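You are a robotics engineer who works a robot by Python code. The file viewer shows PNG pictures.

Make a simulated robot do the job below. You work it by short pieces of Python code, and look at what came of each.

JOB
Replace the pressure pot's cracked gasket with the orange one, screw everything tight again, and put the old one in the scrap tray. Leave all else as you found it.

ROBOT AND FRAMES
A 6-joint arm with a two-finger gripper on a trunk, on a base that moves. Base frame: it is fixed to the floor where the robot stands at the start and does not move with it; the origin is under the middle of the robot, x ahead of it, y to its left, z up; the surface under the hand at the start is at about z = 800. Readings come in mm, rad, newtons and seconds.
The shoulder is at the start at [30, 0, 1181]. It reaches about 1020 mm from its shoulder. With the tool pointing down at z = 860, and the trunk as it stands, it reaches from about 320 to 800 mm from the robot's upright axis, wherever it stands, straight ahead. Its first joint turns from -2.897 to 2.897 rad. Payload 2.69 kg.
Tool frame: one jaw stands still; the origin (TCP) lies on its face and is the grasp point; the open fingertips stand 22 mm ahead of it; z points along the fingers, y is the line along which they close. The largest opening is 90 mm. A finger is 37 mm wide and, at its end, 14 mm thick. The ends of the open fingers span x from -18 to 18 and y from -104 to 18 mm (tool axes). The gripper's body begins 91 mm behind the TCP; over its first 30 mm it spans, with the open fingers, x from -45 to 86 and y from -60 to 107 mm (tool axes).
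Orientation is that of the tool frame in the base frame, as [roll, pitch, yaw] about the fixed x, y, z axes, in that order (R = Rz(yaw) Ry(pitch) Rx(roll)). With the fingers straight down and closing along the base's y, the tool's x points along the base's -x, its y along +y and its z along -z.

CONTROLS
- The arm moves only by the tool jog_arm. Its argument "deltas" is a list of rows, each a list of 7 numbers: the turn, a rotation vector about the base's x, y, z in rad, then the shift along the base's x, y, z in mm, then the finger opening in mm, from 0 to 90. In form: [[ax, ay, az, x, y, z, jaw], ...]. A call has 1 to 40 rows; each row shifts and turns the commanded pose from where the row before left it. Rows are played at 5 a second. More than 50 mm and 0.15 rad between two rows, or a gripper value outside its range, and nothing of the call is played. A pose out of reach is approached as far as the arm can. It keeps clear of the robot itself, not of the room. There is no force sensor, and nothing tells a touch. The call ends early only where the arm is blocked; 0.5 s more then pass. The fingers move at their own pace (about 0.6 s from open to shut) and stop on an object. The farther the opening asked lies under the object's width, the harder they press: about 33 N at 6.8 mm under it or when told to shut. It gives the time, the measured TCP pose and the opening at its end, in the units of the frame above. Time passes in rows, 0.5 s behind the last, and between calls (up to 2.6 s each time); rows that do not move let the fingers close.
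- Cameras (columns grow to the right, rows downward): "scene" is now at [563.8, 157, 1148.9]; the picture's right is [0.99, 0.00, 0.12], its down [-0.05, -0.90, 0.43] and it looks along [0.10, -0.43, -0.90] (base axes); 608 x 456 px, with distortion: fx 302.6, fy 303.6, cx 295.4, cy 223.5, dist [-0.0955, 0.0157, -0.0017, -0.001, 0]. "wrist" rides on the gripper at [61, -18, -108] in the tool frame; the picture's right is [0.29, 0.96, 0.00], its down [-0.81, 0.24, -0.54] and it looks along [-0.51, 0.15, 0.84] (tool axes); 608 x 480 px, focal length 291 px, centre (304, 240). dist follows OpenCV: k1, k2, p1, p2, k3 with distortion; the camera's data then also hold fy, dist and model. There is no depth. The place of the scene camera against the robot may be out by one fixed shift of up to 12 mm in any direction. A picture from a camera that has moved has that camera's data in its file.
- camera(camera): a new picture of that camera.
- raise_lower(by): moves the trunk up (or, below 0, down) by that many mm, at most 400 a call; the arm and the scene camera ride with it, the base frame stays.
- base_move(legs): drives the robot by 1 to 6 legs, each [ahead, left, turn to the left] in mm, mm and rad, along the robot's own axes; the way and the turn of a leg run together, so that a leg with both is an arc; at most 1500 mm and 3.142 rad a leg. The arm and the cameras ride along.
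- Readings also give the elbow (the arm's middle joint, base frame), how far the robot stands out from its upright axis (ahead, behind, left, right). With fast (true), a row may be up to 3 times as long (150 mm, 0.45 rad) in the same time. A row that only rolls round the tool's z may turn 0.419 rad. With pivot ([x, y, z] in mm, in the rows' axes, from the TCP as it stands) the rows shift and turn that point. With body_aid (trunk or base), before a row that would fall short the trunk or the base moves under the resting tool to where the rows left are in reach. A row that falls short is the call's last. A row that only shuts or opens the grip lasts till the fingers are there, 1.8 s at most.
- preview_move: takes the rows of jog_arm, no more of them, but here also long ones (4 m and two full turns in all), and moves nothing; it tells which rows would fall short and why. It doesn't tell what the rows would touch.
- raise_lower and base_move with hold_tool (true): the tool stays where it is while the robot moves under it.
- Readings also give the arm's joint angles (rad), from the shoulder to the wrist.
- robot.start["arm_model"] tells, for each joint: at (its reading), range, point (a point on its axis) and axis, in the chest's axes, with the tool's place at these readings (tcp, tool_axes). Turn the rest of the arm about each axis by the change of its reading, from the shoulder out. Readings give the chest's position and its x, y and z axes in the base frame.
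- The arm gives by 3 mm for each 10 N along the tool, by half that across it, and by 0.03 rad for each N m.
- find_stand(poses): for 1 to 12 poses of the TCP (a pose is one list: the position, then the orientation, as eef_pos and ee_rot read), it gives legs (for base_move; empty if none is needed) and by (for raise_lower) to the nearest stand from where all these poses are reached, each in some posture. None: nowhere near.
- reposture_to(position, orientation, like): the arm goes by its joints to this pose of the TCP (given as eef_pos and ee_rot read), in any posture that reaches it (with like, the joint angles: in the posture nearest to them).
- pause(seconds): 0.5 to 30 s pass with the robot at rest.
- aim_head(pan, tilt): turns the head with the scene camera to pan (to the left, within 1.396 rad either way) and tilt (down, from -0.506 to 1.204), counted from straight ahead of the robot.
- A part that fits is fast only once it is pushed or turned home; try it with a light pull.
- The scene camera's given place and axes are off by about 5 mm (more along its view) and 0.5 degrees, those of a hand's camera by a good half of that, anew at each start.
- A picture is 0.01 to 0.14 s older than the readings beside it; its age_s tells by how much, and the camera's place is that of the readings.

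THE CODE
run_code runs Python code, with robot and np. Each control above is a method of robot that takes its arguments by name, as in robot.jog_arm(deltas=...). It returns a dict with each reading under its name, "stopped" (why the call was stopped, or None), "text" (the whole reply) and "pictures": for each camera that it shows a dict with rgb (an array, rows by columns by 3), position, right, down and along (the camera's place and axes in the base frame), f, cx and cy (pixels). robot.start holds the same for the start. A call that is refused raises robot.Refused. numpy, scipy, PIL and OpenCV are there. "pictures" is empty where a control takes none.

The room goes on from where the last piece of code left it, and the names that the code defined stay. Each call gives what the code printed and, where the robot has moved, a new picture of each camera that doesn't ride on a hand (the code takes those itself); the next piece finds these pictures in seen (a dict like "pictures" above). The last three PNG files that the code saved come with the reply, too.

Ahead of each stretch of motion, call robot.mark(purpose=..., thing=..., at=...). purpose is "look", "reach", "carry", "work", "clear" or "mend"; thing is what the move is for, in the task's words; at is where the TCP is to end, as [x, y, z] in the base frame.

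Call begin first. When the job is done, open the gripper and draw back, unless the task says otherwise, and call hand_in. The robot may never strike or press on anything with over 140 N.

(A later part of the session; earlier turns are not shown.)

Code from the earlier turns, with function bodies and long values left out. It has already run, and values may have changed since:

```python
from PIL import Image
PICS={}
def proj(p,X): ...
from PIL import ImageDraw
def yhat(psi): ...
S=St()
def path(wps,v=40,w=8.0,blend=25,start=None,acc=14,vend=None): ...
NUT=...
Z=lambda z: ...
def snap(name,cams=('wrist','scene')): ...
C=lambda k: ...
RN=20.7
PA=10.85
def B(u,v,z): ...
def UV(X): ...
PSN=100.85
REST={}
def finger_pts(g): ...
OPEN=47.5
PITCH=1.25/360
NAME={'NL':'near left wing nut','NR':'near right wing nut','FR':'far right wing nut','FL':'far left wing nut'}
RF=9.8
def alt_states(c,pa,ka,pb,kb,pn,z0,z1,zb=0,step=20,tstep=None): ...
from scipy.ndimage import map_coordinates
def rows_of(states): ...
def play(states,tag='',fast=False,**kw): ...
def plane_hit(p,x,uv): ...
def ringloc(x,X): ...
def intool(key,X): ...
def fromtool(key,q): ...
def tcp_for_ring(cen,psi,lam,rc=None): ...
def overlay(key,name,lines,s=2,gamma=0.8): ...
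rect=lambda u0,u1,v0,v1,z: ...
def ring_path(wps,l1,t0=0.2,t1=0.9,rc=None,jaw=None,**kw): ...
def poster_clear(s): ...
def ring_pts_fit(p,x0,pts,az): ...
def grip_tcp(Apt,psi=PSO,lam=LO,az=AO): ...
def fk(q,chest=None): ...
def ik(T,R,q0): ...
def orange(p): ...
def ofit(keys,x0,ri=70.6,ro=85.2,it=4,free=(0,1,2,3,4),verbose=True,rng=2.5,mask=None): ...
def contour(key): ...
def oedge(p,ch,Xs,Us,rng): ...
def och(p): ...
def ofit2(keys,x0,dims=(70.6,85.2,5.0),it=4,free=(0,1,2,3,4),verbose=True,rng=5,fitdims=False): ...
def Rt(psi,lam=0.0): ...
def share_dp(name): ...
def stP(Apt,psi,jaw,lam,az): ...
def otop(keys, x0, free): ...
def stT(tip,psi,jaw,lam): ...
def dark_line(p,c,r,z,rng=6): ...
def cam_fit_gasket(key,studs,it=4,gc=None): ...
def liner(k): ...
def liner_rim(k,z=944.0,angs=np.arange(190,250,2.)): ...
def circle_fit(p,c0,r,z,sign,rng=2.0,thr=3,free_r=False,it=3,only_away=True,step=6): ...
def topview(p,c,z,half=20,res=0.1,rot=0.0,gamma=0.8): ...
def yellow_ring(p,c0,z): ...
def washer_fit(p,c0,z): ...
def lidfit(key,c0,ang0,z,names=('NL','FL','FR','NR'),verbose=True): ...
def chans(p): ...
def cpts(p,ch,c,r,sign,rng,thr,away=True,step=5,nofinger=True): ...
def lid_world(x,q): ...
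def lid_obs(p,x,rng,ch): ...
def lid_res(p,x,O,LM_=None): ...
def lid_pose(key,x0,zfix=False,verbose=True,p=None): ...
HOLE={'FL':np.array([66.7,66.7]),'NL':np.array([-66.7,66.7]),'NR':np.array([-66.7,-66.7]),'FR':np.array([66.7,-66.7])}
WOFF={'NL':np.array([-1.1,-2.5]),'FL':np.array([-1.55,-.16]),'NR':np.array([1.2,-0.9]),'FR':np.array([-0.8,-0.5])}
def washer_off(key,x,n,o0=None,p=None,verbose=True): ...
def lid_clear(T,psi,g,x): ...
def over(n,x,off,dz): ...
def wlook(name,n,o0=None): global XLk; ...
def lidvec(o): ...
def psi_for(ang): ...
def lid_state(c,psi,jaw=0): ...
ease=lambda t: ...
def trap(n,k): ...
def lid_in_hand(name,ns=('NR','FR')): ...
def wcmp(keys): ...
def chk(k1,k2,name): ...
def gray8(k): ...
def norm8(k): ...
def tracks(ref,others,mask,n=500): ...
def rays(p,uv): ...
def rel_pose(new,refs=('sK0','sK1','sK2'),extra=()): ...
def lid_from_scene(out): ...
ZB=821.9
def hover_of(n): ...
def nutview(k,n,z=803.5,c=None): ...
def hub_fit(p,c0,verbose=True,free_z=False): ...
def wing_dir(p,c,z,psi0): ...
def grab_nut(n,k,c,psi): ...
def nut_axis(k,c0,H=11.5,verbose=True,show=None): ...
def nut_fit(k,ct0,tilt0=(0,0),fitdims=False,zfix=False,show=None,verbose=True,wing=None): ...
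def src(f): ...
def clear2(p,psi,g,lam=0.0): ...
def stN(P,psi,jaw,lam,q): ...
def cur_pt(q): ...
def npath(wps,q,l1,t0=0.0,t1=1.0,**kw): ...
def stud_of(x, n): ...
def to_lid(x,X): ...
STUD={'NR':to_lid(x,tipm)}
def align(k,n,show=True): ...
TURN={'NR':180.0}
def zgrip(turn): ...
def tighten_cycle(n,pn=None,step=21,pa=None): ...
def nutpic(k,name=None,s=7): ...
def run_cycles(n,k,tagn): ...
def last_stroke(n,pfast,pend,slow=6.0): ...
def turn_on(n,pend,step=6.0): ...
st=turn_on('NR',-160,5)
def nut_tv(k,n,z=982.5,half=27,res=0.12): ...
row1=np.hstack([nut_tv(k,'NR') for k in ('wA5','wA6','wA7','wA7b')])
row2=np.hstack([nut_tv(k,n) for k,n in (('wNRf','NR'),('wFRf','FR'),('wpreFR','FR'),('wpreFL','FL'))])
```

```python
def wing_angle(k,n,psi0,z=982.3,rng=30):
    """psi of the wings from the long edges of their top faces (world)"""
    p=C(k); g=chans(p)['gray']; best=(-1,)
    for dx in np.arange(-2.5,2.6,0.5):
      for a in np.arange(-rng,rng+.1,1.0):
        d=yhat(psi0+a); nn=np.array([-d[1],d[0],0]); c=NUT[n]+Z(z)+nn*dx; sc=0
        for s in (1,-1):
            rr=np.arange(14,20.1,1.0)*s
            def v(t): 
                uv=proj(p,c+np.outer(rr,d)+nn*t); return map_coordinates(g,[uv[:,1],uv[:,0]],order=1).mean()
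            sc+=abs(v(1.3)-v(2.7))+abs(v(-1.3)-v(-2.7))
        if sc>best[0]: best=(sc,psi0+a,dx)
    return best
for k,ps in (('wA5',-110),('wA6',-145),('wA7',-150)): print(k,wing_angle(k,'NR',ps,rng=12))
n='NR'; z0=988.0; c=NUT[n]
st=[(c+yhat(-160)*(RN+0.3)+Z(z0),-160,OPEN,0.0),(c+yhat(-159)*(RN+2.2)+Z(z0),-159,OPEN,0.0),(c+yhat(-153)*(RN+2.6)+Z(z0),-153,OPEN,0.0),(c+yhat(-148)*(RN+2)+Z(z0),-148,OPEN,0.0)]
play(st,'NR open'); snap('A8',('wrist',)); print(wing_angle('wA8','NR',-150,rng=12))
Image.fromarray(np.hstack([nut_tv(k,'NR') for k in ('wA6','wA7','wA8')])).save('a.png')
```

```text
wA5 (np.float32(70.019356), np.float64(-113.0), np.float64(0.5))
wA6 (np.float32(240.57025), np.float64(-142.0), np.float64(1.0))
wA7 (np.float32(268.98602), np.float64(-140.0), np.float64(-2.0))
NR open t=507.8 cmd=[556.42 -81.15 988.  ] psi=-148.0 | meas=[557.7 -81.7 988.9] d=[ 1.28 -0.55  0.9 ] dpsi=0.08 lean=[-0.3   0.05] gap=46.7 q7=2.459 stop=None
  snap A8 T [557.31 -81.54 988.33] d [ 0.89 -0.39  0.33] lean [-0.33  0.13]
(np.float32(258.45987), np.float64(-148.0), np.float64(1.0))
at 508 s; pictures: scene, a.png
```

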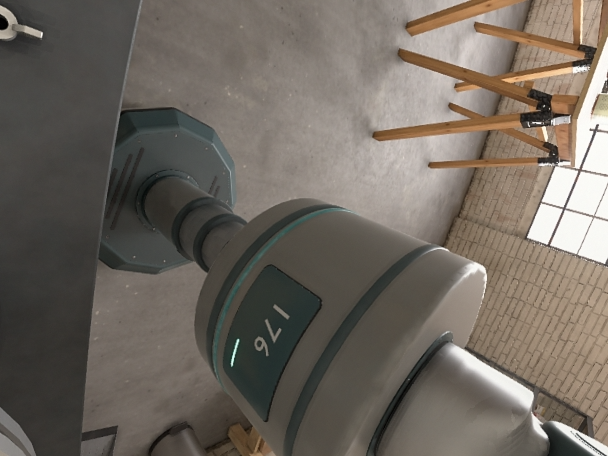

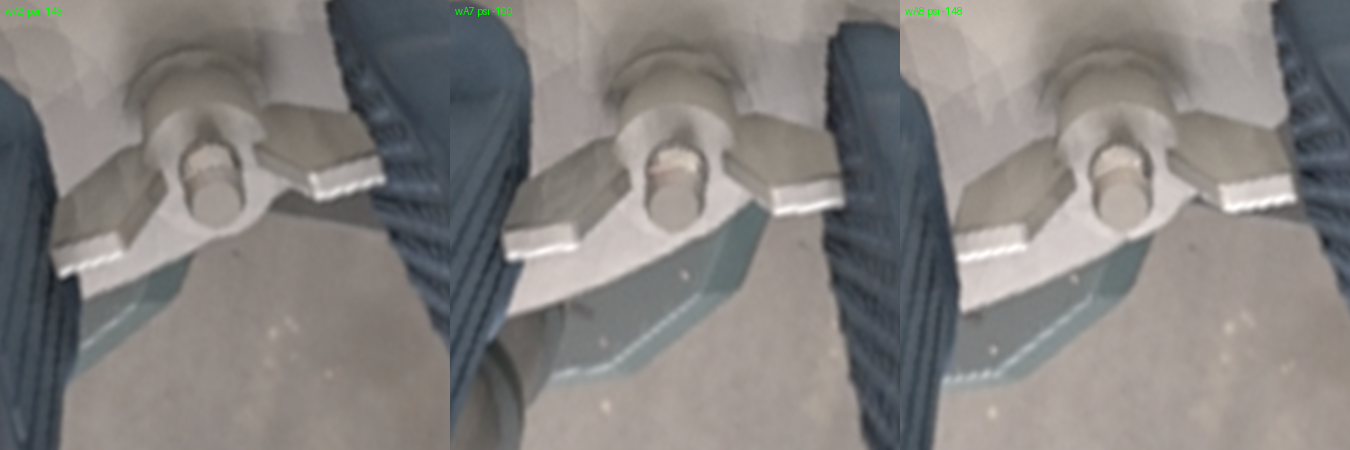

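```python
g=c+yhat(-148)*RN+Z(z0)
st=[(g,-148,OPEN-5,0.0),(g,-148,32,0.0),(g,-148,30,0.0)]+[(c+yhat(a)*RN+Z(z0),a,30,0.0) for a in (-151,-156,-161,-166,-168)]
robot.mark(purpose='work',thing=NAME['NR'],at=[float(v) for v in st[-1][0]])
play(st,'NR final'); snap('A9',('wrist',))
Image.fromarray(np.hstack([nut_tv(k,'NR') for k in ('wA7','wA8','wA9')])).save('a.png')
```

```text
NR final t=510.4 cmd=[548.7  -82.15 988.  ] psi=-168.0 | meas=[549.  -80.6 988.6] d=[0.3  1.55 0.6 ] dpsi=0.61 lean=[-0.05  0.49] gap=40.2 q7=2.784 stop=None
  snap A9 T [548.5  -81.09 988.02] d [-0.2   1.06  0.02] lean [-0.15  0.41]
at 510 s; pictures: scene, a.png
```

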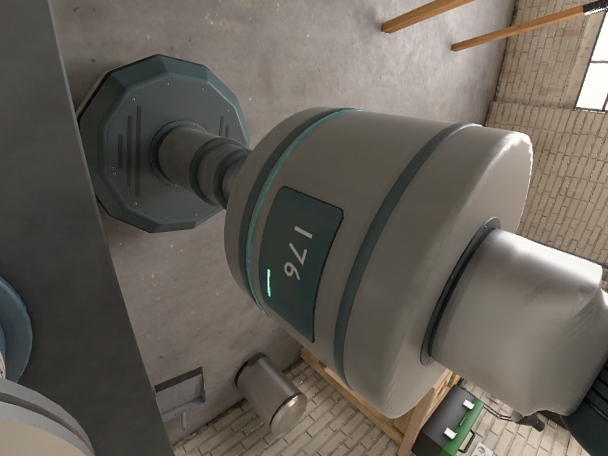

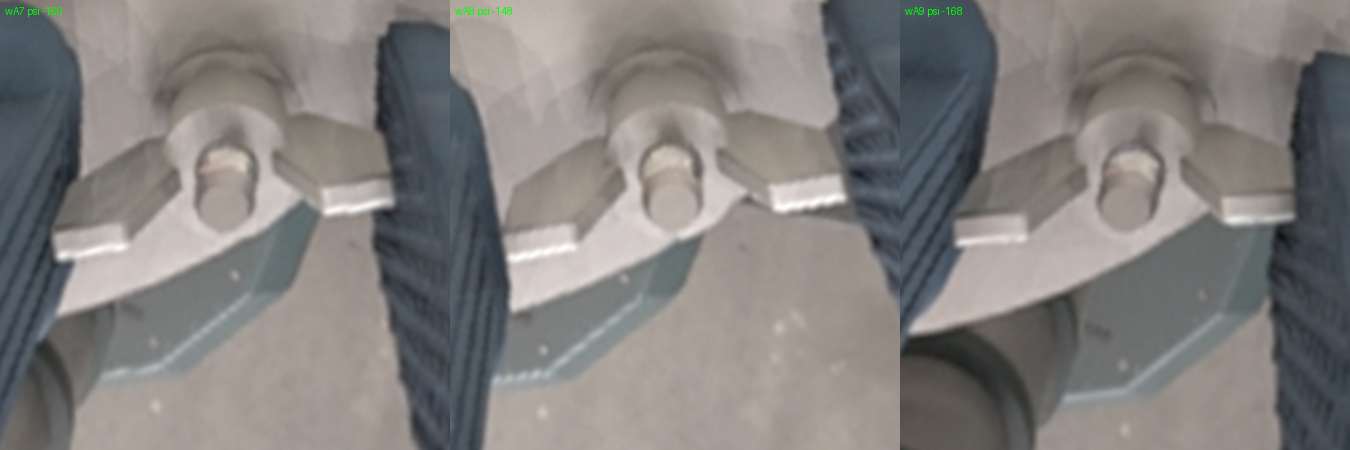

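```python
Image.fromarray(np.vstack([np.hstack([nutpic(k,s=6) for k in ('wFLg','wFLk0')]),np.hstack([nutpic(k,s=6) for k in ('wFLk1','wFLk4')])])).save('a.png')
for k in ('wFLg','wFLf','wFLk0','wFLk1','wFLk4'): print(k,PICS[k].get('psi'),PICS[k].get('gap'),PICS[k]['T'],PICS[k]['cmd'])
st=alt_states(NUT['NR'],-168,'tip',-72,'fork',-104,987.8,987.7,step=18,tstep=7)
print([(round(s[1]),s[2],clear2(s[0],s[1],max(s[2],21))[0]) for s in st])
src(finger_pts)
```

```text
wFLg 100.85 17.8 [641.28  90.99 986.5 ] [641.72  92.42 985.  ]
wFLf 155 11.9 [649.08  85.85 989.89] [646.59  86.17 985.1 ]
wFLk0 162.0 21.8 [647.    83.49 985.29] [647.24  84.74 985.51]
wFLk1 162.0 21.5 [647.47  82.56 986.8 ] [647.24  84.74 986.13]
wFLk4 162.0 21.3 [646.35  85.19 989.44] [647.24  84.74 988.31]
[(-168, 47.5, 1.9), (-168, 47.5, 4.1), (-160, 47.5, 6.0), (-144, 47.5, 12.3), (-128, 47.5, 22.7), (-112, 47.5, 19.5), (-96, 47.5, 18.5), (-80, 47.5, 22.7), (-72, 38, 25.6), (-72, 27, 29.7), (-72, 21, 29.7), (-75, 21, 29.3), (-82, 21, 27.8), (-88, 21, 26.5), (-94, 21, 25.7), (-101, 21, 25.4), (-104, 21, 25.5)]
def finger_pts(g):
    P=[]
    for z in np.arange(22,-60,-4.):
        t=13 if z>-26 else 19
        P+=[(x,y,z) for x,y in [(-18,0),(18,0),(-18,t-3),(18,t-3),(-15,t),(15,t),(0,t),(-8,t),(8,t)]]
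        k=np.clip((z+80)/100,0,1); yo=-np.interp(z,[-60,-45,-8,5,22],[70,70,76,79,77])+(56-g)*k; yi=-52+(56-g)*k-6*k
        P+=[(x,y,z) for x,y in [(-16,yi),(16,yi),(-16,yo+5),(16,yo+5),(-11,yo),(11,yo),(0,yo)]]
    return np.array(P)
at 510 s; pictures: a.png
```

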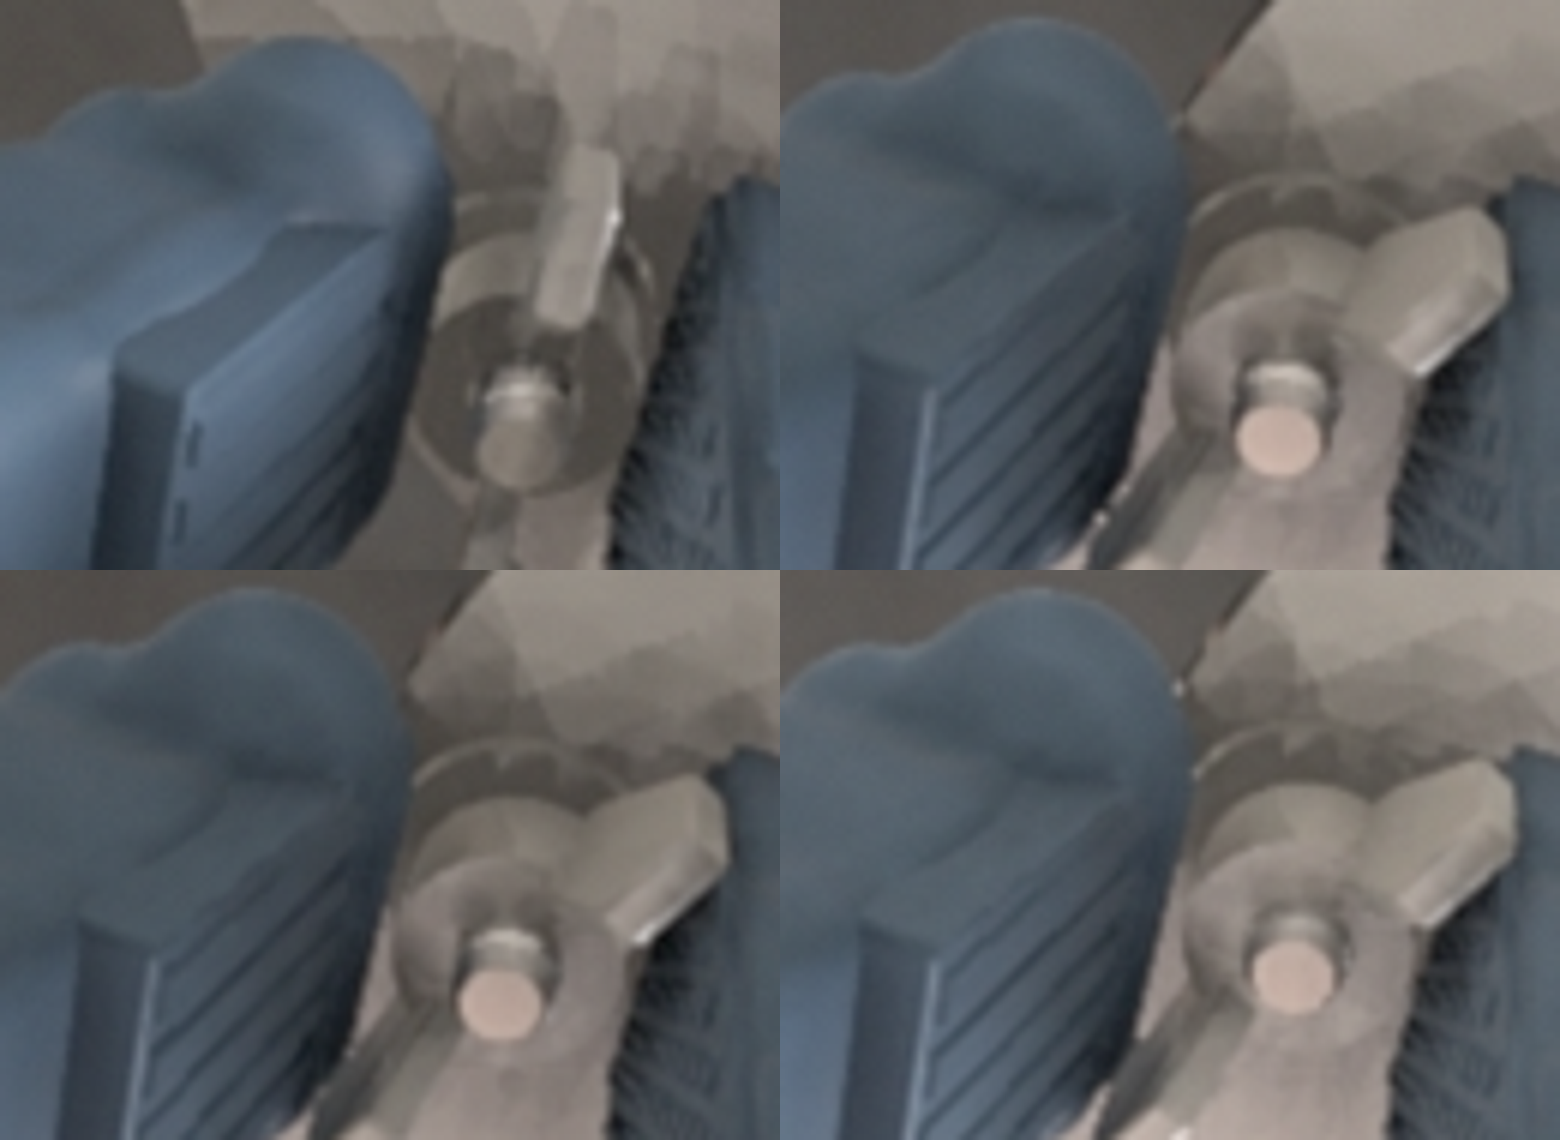

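```python
c=NUT['NR']; z0=987.8
st=alt_states(c,-168,'tip',-74,'fork',-103,z0,z0,step=18,tstep=6.5)
st[0]=(c+yhat(-167)*(RN+1.5)+Z(z0),-167,OPEN); st[1]=(c+yhat(-165)*(RN+3)+Z(z0),-165,OPEN)
st=[(s[0],s[1],s[2],0.0) for s in st]
print([(round(s[1]),s[2],clear2(s[0],s[1],max(s[2],21))[0]) for s in st])
robot.mark(purpose='work',thing=NAME['NR'],at=[float(v) for v in st[-1][0]])
play(st,'NR fork',fast=True); snap('A10',('wrist',))
Image.fromarray(np.hstack([nut_tv(k,'NR') for k in ('wA8','wA9','wA10')])).save('a.png'); nutpic('wA10','b.png')
```

```text
[(-167, 47.5, 3.1), (-165, 47.5, 4.6), (-160, 47.5, 5.9), (-144, 47.5, 12.1), (-129, 47.5, 22.1), (-113, 47.5, 19.9), (-98, 47.5, 18.6), (-82, 47.5, 22.3), (-74, 38, 25.2), (-74, 27, 29.4), (-74, 21, 29.4), (-77, 21, 29.1), (-83, 21, 27.6), (-88, 21, 26.4), (-94, 21, 25.7), (-100, 21, 25.4), (-103, 21, 25.5)]
NR fork t=514.3 cmd=[553.94 -64.1  987.8 ] psi=-103.0 | meas=[556.4 -63.9 989.1] d=[2.46 0.2  1.3 ] dpsi=0.92 lean=[0.16 0.02] gap=23.2 q7=1.703 stop=None
  snap A10 T [555.36 -65.38 988.94] d [ 1.42 -1.28  1.14] lean [0.1  0.06]
at 514 s; pictures: scene, a.png, b.png
```

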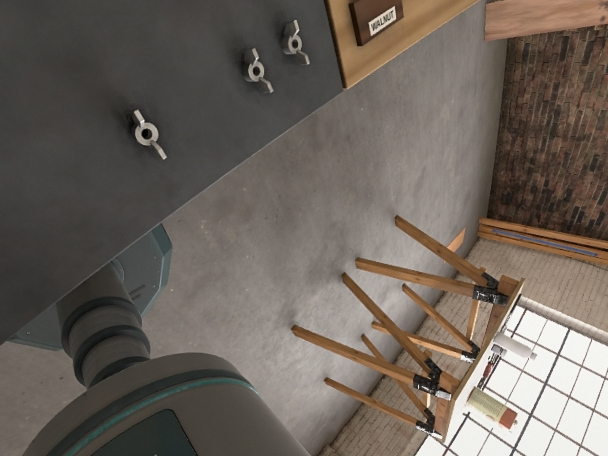

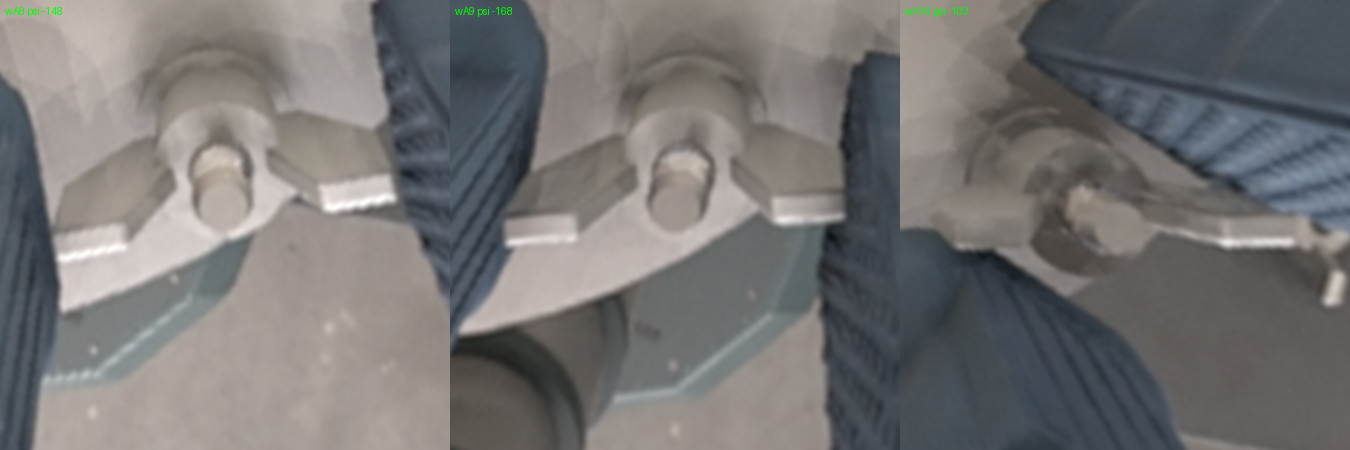

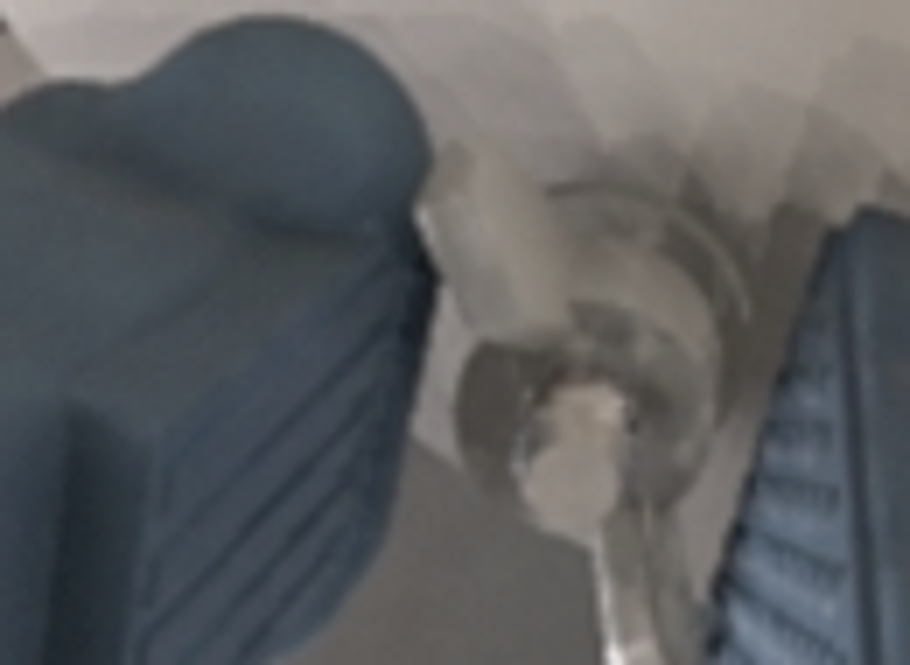

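```python
st=[(c+yhat(a)*(RF+0.8)+Z(z0),a,21,0.0) for a in (-107,-112,-116)]
play(st,'NR fork2'); snap('A11',('wrist',))
Image.fromarray(np.hstack([nut_tv(k,'NR') for k in ('wA9','wA10','wA11')])).save('a.png'); nutpic('wA11','b.png')
```

```text
NR fork2 t=515.4 cmd=[553.92 -66.55 987.8 ] psi=-116.0 | meas=[555.4 -66.7 990.1] d=[ 1.48 -0.15  2.3 ] dpsi=1.43 lean=[-0.01  0.07] gap=23.2 q7=1.913 stop=None
  snap A11 T [554.82 -67.43 989.25] d [ 0.9  -0.88  1.45] lean [-0.12  0.06]
at 515 s; pictures: scene, a.png, b.png
```

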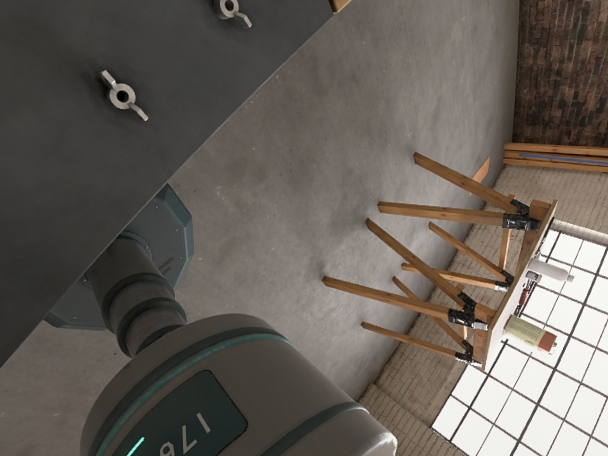

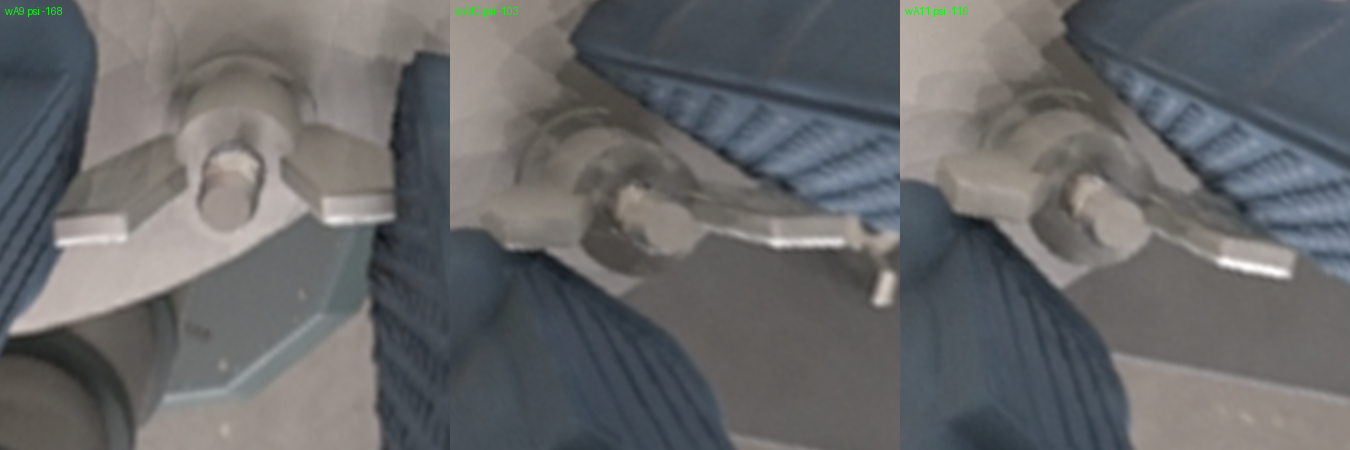

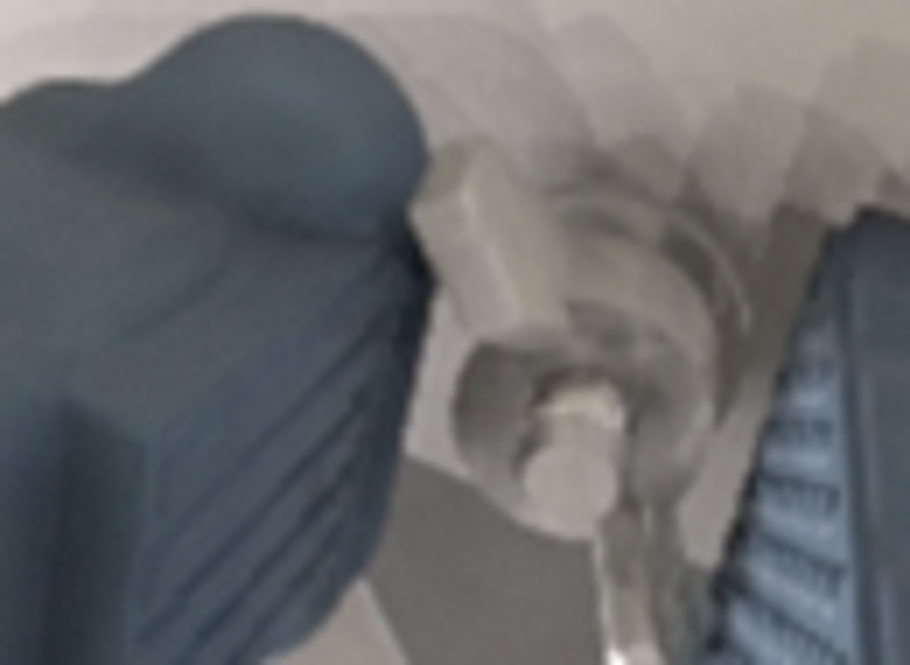

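```python
st=[(c+yhat(a)*(RF+1.2)+Z(z0),a,21,0.0) for a in (-119.5,-123)]
play(st,'NR fork3'); snap('A12',('wrist',))
Image.fromarray(np.hstack([nut_tv(k,'NR') for k in ('wA10','wA11','wA12')])).save('a.png'); nutpic('wA12','b.png')
```

```text
NR fork3 t=516.1 cmd=[553.62 -67.89 987.8 ] psi=-123.0 | meas=[555.7 -68.2 989. ] d=[ 2.08 -0.31  1.2 ] dpsi=1.50 lean=[0.18 0.23] gap=23.5 q7=2.021 stop=None
  snap A12 T [554.65 -68.45 988.69] d [ 1.03 -0.56  0.89] lean [-0.    0.11]
at 516 s; pictures: scene, a.png, b.png
```

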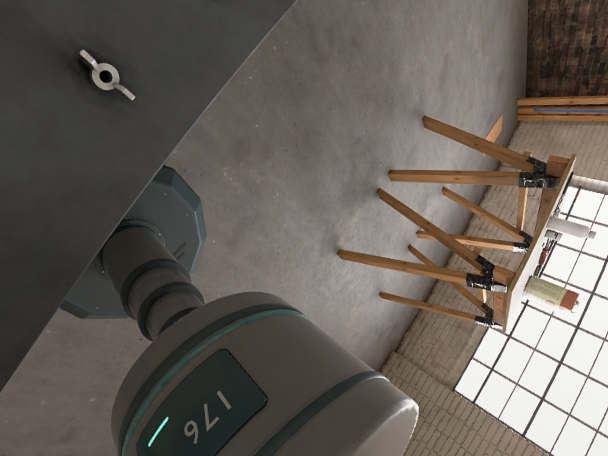

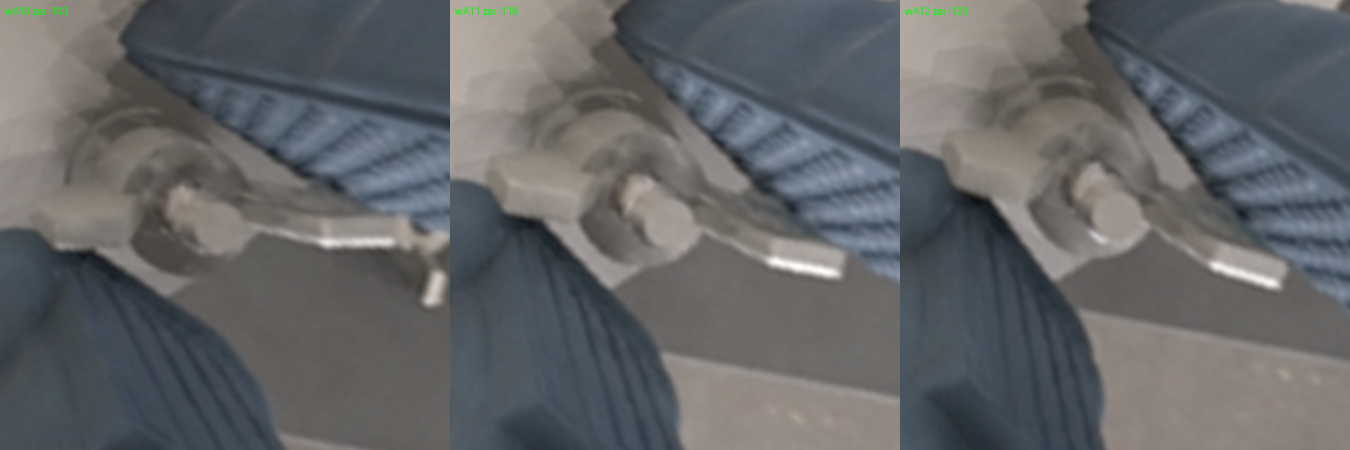

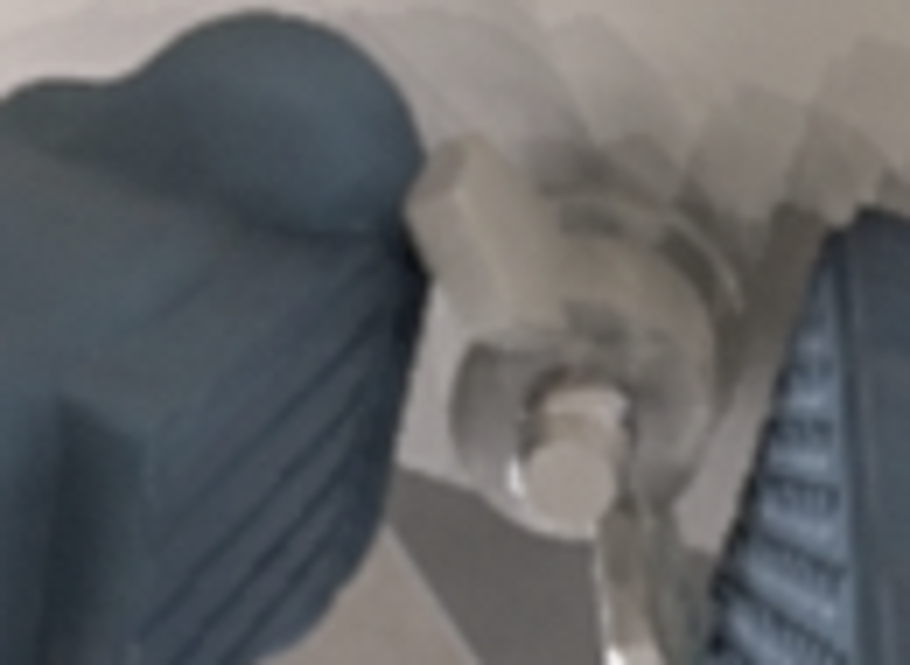

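```python
c=NUT['NR']; h=hover_of('FL'); print(h,ZB)
a0=-108
st=[(c+yhat(-117)*12.5+Z(988.5),-117,30,0.0),(c+yhat(-110)*14+Z(993),-110,30,0.0)]
w=path([(c+yhat(-104)*14+Z(1030),-104,30,26),(B(-70,-190,1020),-15,OPEN+1),(h+Z(60),PSN-4,OPEN+1),(h,PSN,OPEN+1,22)],v=46,w=18,blend=35,start=st[-1][:3],acc=15)
st+=[(s[0],s[1],s[2],0.0) for s in w]
for s in st: print(s[0].round(1),round(s[1],1),round(s[2],1),UV(s[0]).round(0),clear2(s[0],s[1],s[2]))
print(robot.preview_move(deltas=rows_of(st))['text'][:300])
```

```text
[ 571.8  -383.07  848.9 ] 821.9
[555.5 -67.6 988.5] -117 30 [-57. -74. 988.] (24.9, 'gland')
[557.5 -66.7 993. ] -110 30 [-55. -74. 993.] (23.0, 'gland')
[ 557.7  -66.2 1006.2] -107.9 30.0 [ -54.  -73. 1006.] (22.9, 'gland')
[ 558.3  -71.2 1028.6] -99.7 30.9 [ -55.  -78. 1029.] (31.5, 'gland')
[ 559.5  -92.8 1027.7] -83.3 34.3 [ -58. -100. 1028.] (43.2, 'gland')
[ 560.8 -116.4 1025.7] -65.6 38.0 [ -61. -123. 1026.] (60.8, 'gland')
[ 562.  -140.  1023.7] -47.8 41.7 [ -64. -147. 1024.] (82.0, 'gland')
[ 563.3 -163.7 1021.7] -30.0 45.4 [ -67. -170. 1022.] (105.8, 'gland')
[ 564.6 -189.6 1015.3] -12.3 48.0 [ -71. -196. 1015.] (131.4, 'gland')
[ 565.8 -220.3  999.6] 5.5 48.5 [ -76. -226. 1000.] (156.1, 'gland')
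[ 566.9 -251.9  982. ] 23.3 48.5 [ -80. -258.  982.] (181.8, 'gland')
[ 568.1 -283.6  964.3] 41.1 48.5 [ -85. -289.  964.] (211.8, 'gland')
[ 569.3 -315.3  946.7] 58.8 48.5 [ -90. -320.  947.] (244.2, 'gland')
[ 570.5 -347.   929. ] 76.6 48.5 [ -95. -352.  929.] (278.9, 'gland')
[ 571.5 -375.5  908.4] 92.9 48.5 [ -99. -380.  908.] (306.4, 'gland')
[ 571.8 -383.   881.3] 98.7 48.5 [-100. -387.  881.] (307.5, 'gland')
[ 571.8 -383.1  859.9] 100.1 48.5 [-100. -387.  860.] (305.8, 'gland')
[ 571.8 -383.1  848.9] 100.8 48.5 [-100. -387.  849.] (305.0, 'gland')
every row is in reach
at 516 s; pictures: scene
```

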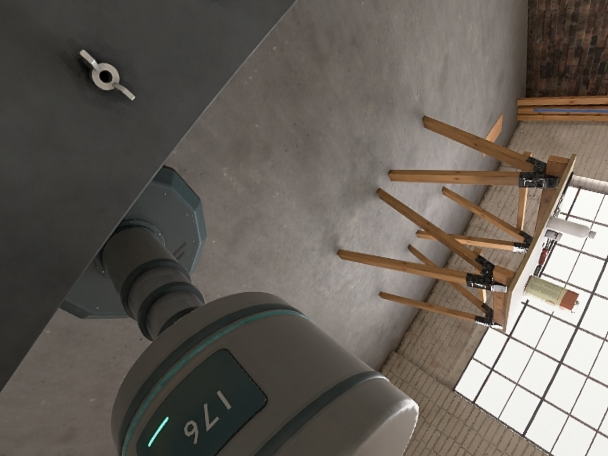

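```python
robot.mark(purpose='clear',thing=NAME['NR'],at=[float(v) for v in st[3][0]])
robot.mark(purpose='reach',thing=NAME['FL'],at=[float(v) for v in h-Z(27)])
play(st,'to FL nut',fast=True); snap('N1',('wrist',))
p=C('wN1'); cN=hub_fit(p,REST['FL']); print(wing_dir(p,cN,815.3,PSN)); nutview('wN1','FL',c=cN)
```

```text
to FL nut t=521.0 cmd=[ 571.8  -383.07  848.9 ] psi=100.8 | meas=[ 571.6 -384.2  849.6] d=[-0.2  -1.13  0.7 ] dpsi=-0.09 lean=[0.07 0.13] gap=48.7 q7=-2.471 stop=None
  snap N1 T [ 573.02 -384.11  849.96] d [ 1.21 -1.03  1.06] lean [0.36 0.14]
  hub [ 595.69 -378.6   803.5 ] [ -75.97 -387.32  803.5 ] r 4.13 [(36, 0.05), (14, 0.07)]
(np.float64(103.85), np.float32(52.42244))
at 521 s; pictures: scene, a.png
```

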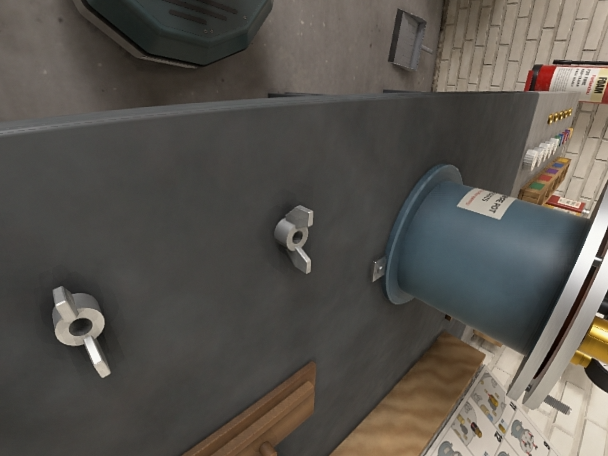

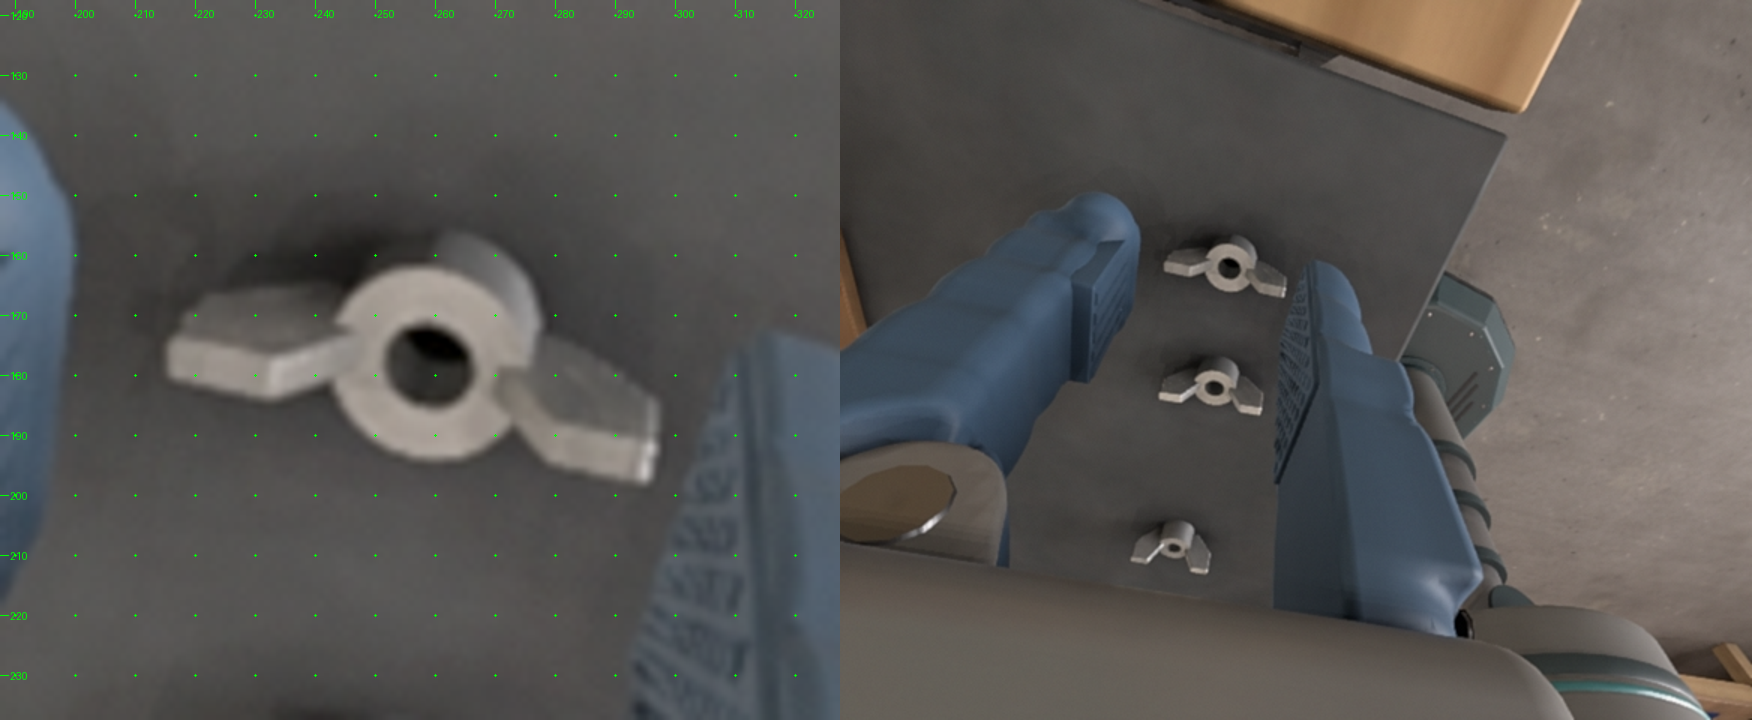

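```python
dT=S.p-PICS['wN1']['T']
grab_nut('FL','wN1',cN-dT*0.5,103.8)
xn,a,b=nut_fit('wgFL',fromtool('wgFL',[-0.1,-21.1,15.8]),show='b.png')
```

```text
grip FL t=523.2 cmd=[ 574.69 -383.09  821.37] psi=103.8 | meas=[ 576.4 -383.   822.5] d=[1.71 0.09 1.13] dpsi=-0.23 lean=[0.1 0.2] gap=40.2 q7=-2.524 stop=None
  snap gFL T [ 576.83 -383.28  820.88] d [ 2.14 -0.19 -0.49] lean [0.23 0.31]
  hub [ 597.24 -377.2   802.79] [ -74.19 -386.24  802.79] r 4.27 [(36, 0.08), (15, 0.05)]
  hub in tool [ -1.06 -21.18  18.21]
   wgFL top [  0.26 -21.04  15.58] bottom [  0.22 -22.36  27.69] tilt [-0.2 -6.2] [ 9.25  4.11 12.18] [(44, 0.05), (72, 0.09), (29, 0.05), (13, 0.04)]
at 523 s; pictures: scene, a.png, b.png
```

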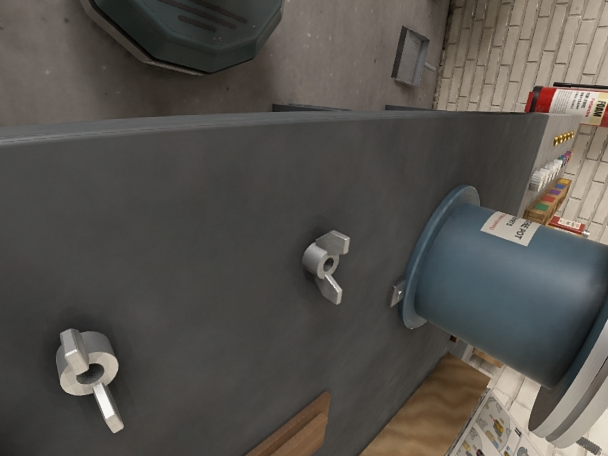

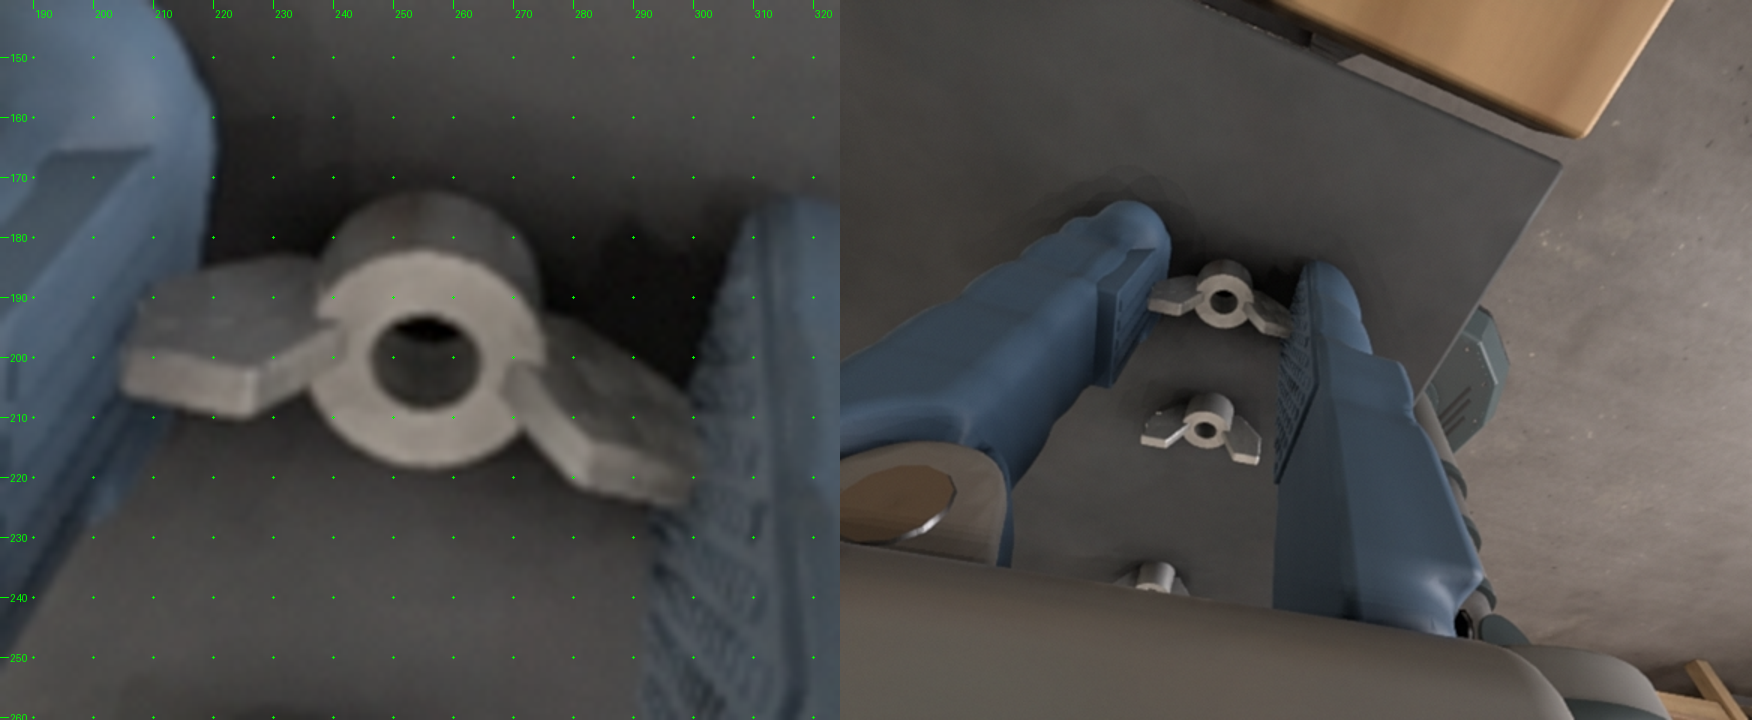

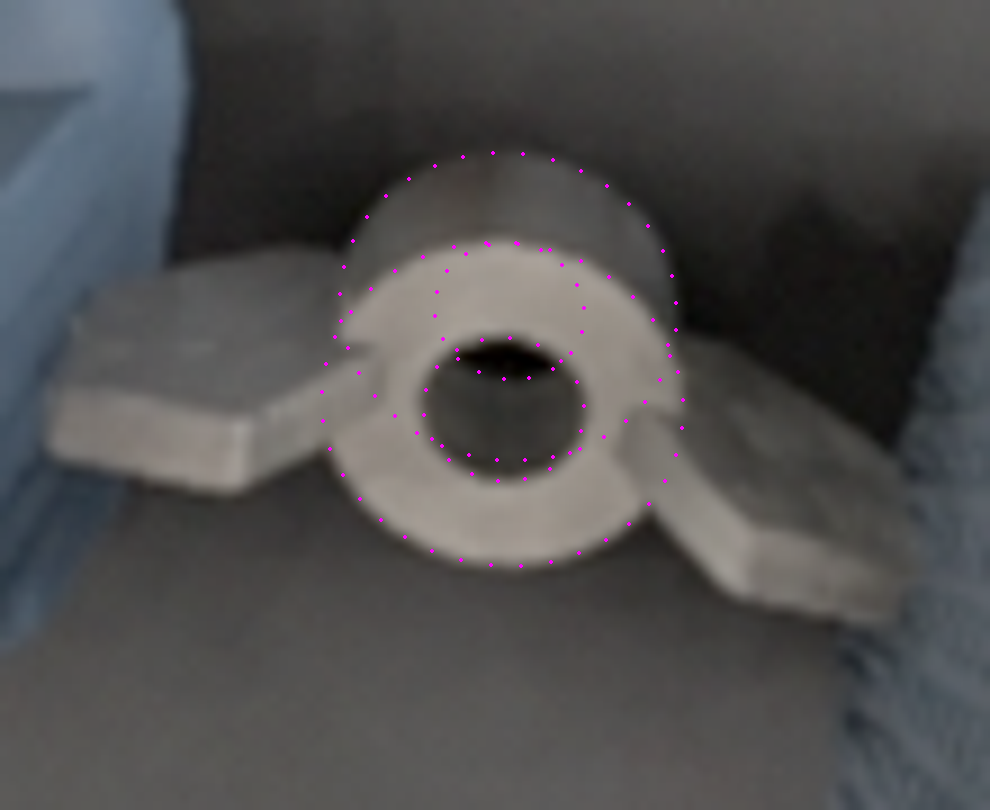

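```python
NB=b.copy(); LAM=6.3
p0=cur_pt(NB)
st=npath([(p0+Z(50),103.8,32,25),(B(-35,-185,1038),110,32),(NUT['FL']+Z(1043),120,32),(NUT['FL']+Z(1005),120,32,20),(NUT['FL']+Z(984),120,32,10)],NB,LAM,0.15,0.75,v=44,blend=28)
for s in st: print(s[0].round(1),round(s[1],1),round(s[3],1),UV(s[0]+Rt(s[1],s[3])@NB).round(0),clear2(s[0],s[1],40,s[3]))
print(robot.preview_move(deltas=rows_of(st))['text'][:400])
print([(a,clear2(*stN(NUT['FL']+Z(962),a,32,LAM,NB)[:2],40,LAM)) for a in range(120,30,-8)])
```

```text
[ 574.7 -383.1  833.7] 103.8 0.0 [ -75. -387.  806.] (302.9, 'gland')
[ 574.7 -382.   858.2] 103.8 0.0 [ -75. -386.  830.] (301.8, 'gland')
[ 574.9 -364.9  888.8] 104.4 0.0 [ -72. -369.  861.] (284.2, 'gland')
[ 575.3 -333.7  918.6] 105.3 0.2 [ -65. -338.  891.] (252.1, 'gland')
[ 575.8 -302.4  948.6] 106.3 0.6 [ -59. -307.  921.] (220.4, 'gland')
[ 576.3 -271.1  978.6] 107.2 1.2 [ -53. -276.  950.] (188.4, 'gland')
[ 577.  -239.8 1008.7] 108.2 1.9 [ -47. -245.  980.] (156.9, 'gland')
[ 577.7 -208.5 1038.8] 109.1 2.7 [ -41. -214. 1010.] (128.2, 'gland')
[ 580.2 -173.6 1063.7] 110.2 3.5 [ -32. -180. 1035.] (99.2, 'blue')
[ 588.4 -131.7 1068.2] 111.8 4.3 [ -17. -140. 1039.] (62.5, 'blue')
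[ 597.3  -89.5 1069.3] 113.4 5.1 [  -1. -100. 1040.] (34.3, 'blue')
[ 606.2  -47.3 1070.3] 115.0 5.7 [  16.  -59. 1040.] (30.9, 'blue')
[ 615.    -5.1 1071.2] 116.6 6.1 [  32.  -19. 1041.] (19.3, 'gauge')
[ 623.8   37.1 1072.1] 118.2 6.3 [  48.   21. 1042.] (24.1, 'gauge')
[ 631.4   74.1 1071.6] 119.6 6.3 [  63.   57. 1042.] (32.3, 'red')
[ 633.5   84.7 1051.5] 120.0 6.3 [  67.   67. 1022.] (19.0, 'red')
[ 633.5   84.7 1033.8] 120.0 6.3 [  67.   67. 1004.] (15.5, 'red')
[ 633.5   84.7 1022.3] 120.0 6.3 [ 67.  67. 992.] (15.5, 'red')
[ 633.5   84.7 1014. ] 120.0 6.3 [ 67.  67. 984.] (15.5, 'red')
every row is in reach
[(120, (14.8, 'red')), (112, (15.3, 'red')), (104, (14.5, 'red')), (96, (12.7, 'red')), (88, (12.4, 'red')), (80, (13.7, 'red')), (72, (15.5, 'red')), (64, (18.3, 'red')), (56, (16.0, 'gauge')), (48, (12.0, 'gauge')), (40, (5.9, 'gauge')), (32, (-0.1, 'gauge'))]
at 523 s; pictures: scene
```

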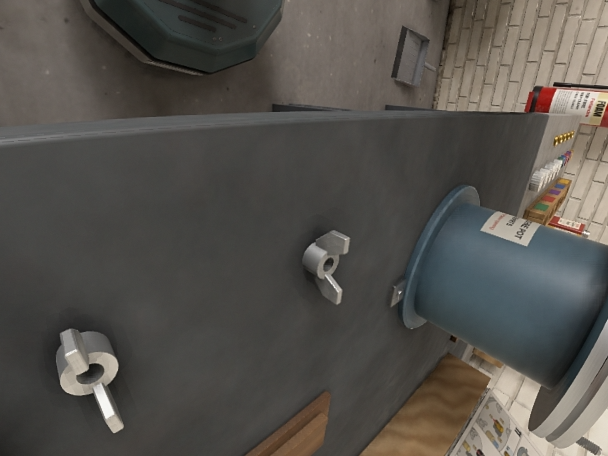

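```python
robot.mark(purpose='carry',thing=NAME['FL'],at=[float(v) for v in stN(NUT['FL']+Z(963),120,32,LAM,NB)[0]])
play(st,'carry FL'); snap('B0',('wrist',))
Image.fromarray(PICS['wB0']['rgb']).resize((1216,960),Image.BICUBIC).save('b.png')
STUD['FL']=np.r_[HOLE['FL']+WOFF['FL'],23.0]
e,x=align('wB0','FL'); o=washer_off('wB0',x,'FL')
xn,a,b=nut_fit('wB0',fromtool('wB0',[0.2,-21.1,15.6]))
```

```text
carry FL t=528.1 cmd=[ 633.53   84.66 1013.98] psi=120.0 | meas=[ 635.7   82.7 1013. ] d=[ 2.17 -1.96 -0.98] dpsi=-0.01 lean=[-5.5  -2.78] gap=40.2 q7=-1.815 stop=None
  snap B0 T [ 634.15   83.18 1012.63] d [ 0.61 -1.48 -1.34] lean [-5.41 -2.81]
wB0 [ -1.53   1.4  957.84] -0.15 [('edge', 51, 0.19), ('red', 19, 0.1), ('knob', 33, 0.14), ('yel', 28, 0.2)]
  stud - nut bottom [-2.39  1.99 -1.88] nut bottom height (lid 956.5 frame) 981.38
   wB0 FL off [-0.26 -0.63] |0.68| [(25, 0.35), (13, 0.17)]
   wB0 top [  0.28 -21.    15.36] bottom [  0.25 -22.26  27.48] tilt [-0.2 -5.9] [ 9.25  4.11 12.18] [(38, 0.13), (72, 0.19), (24, 0.06), (9, 0.35)]
at 528 s; pictures: scene, b.png, a.png
```

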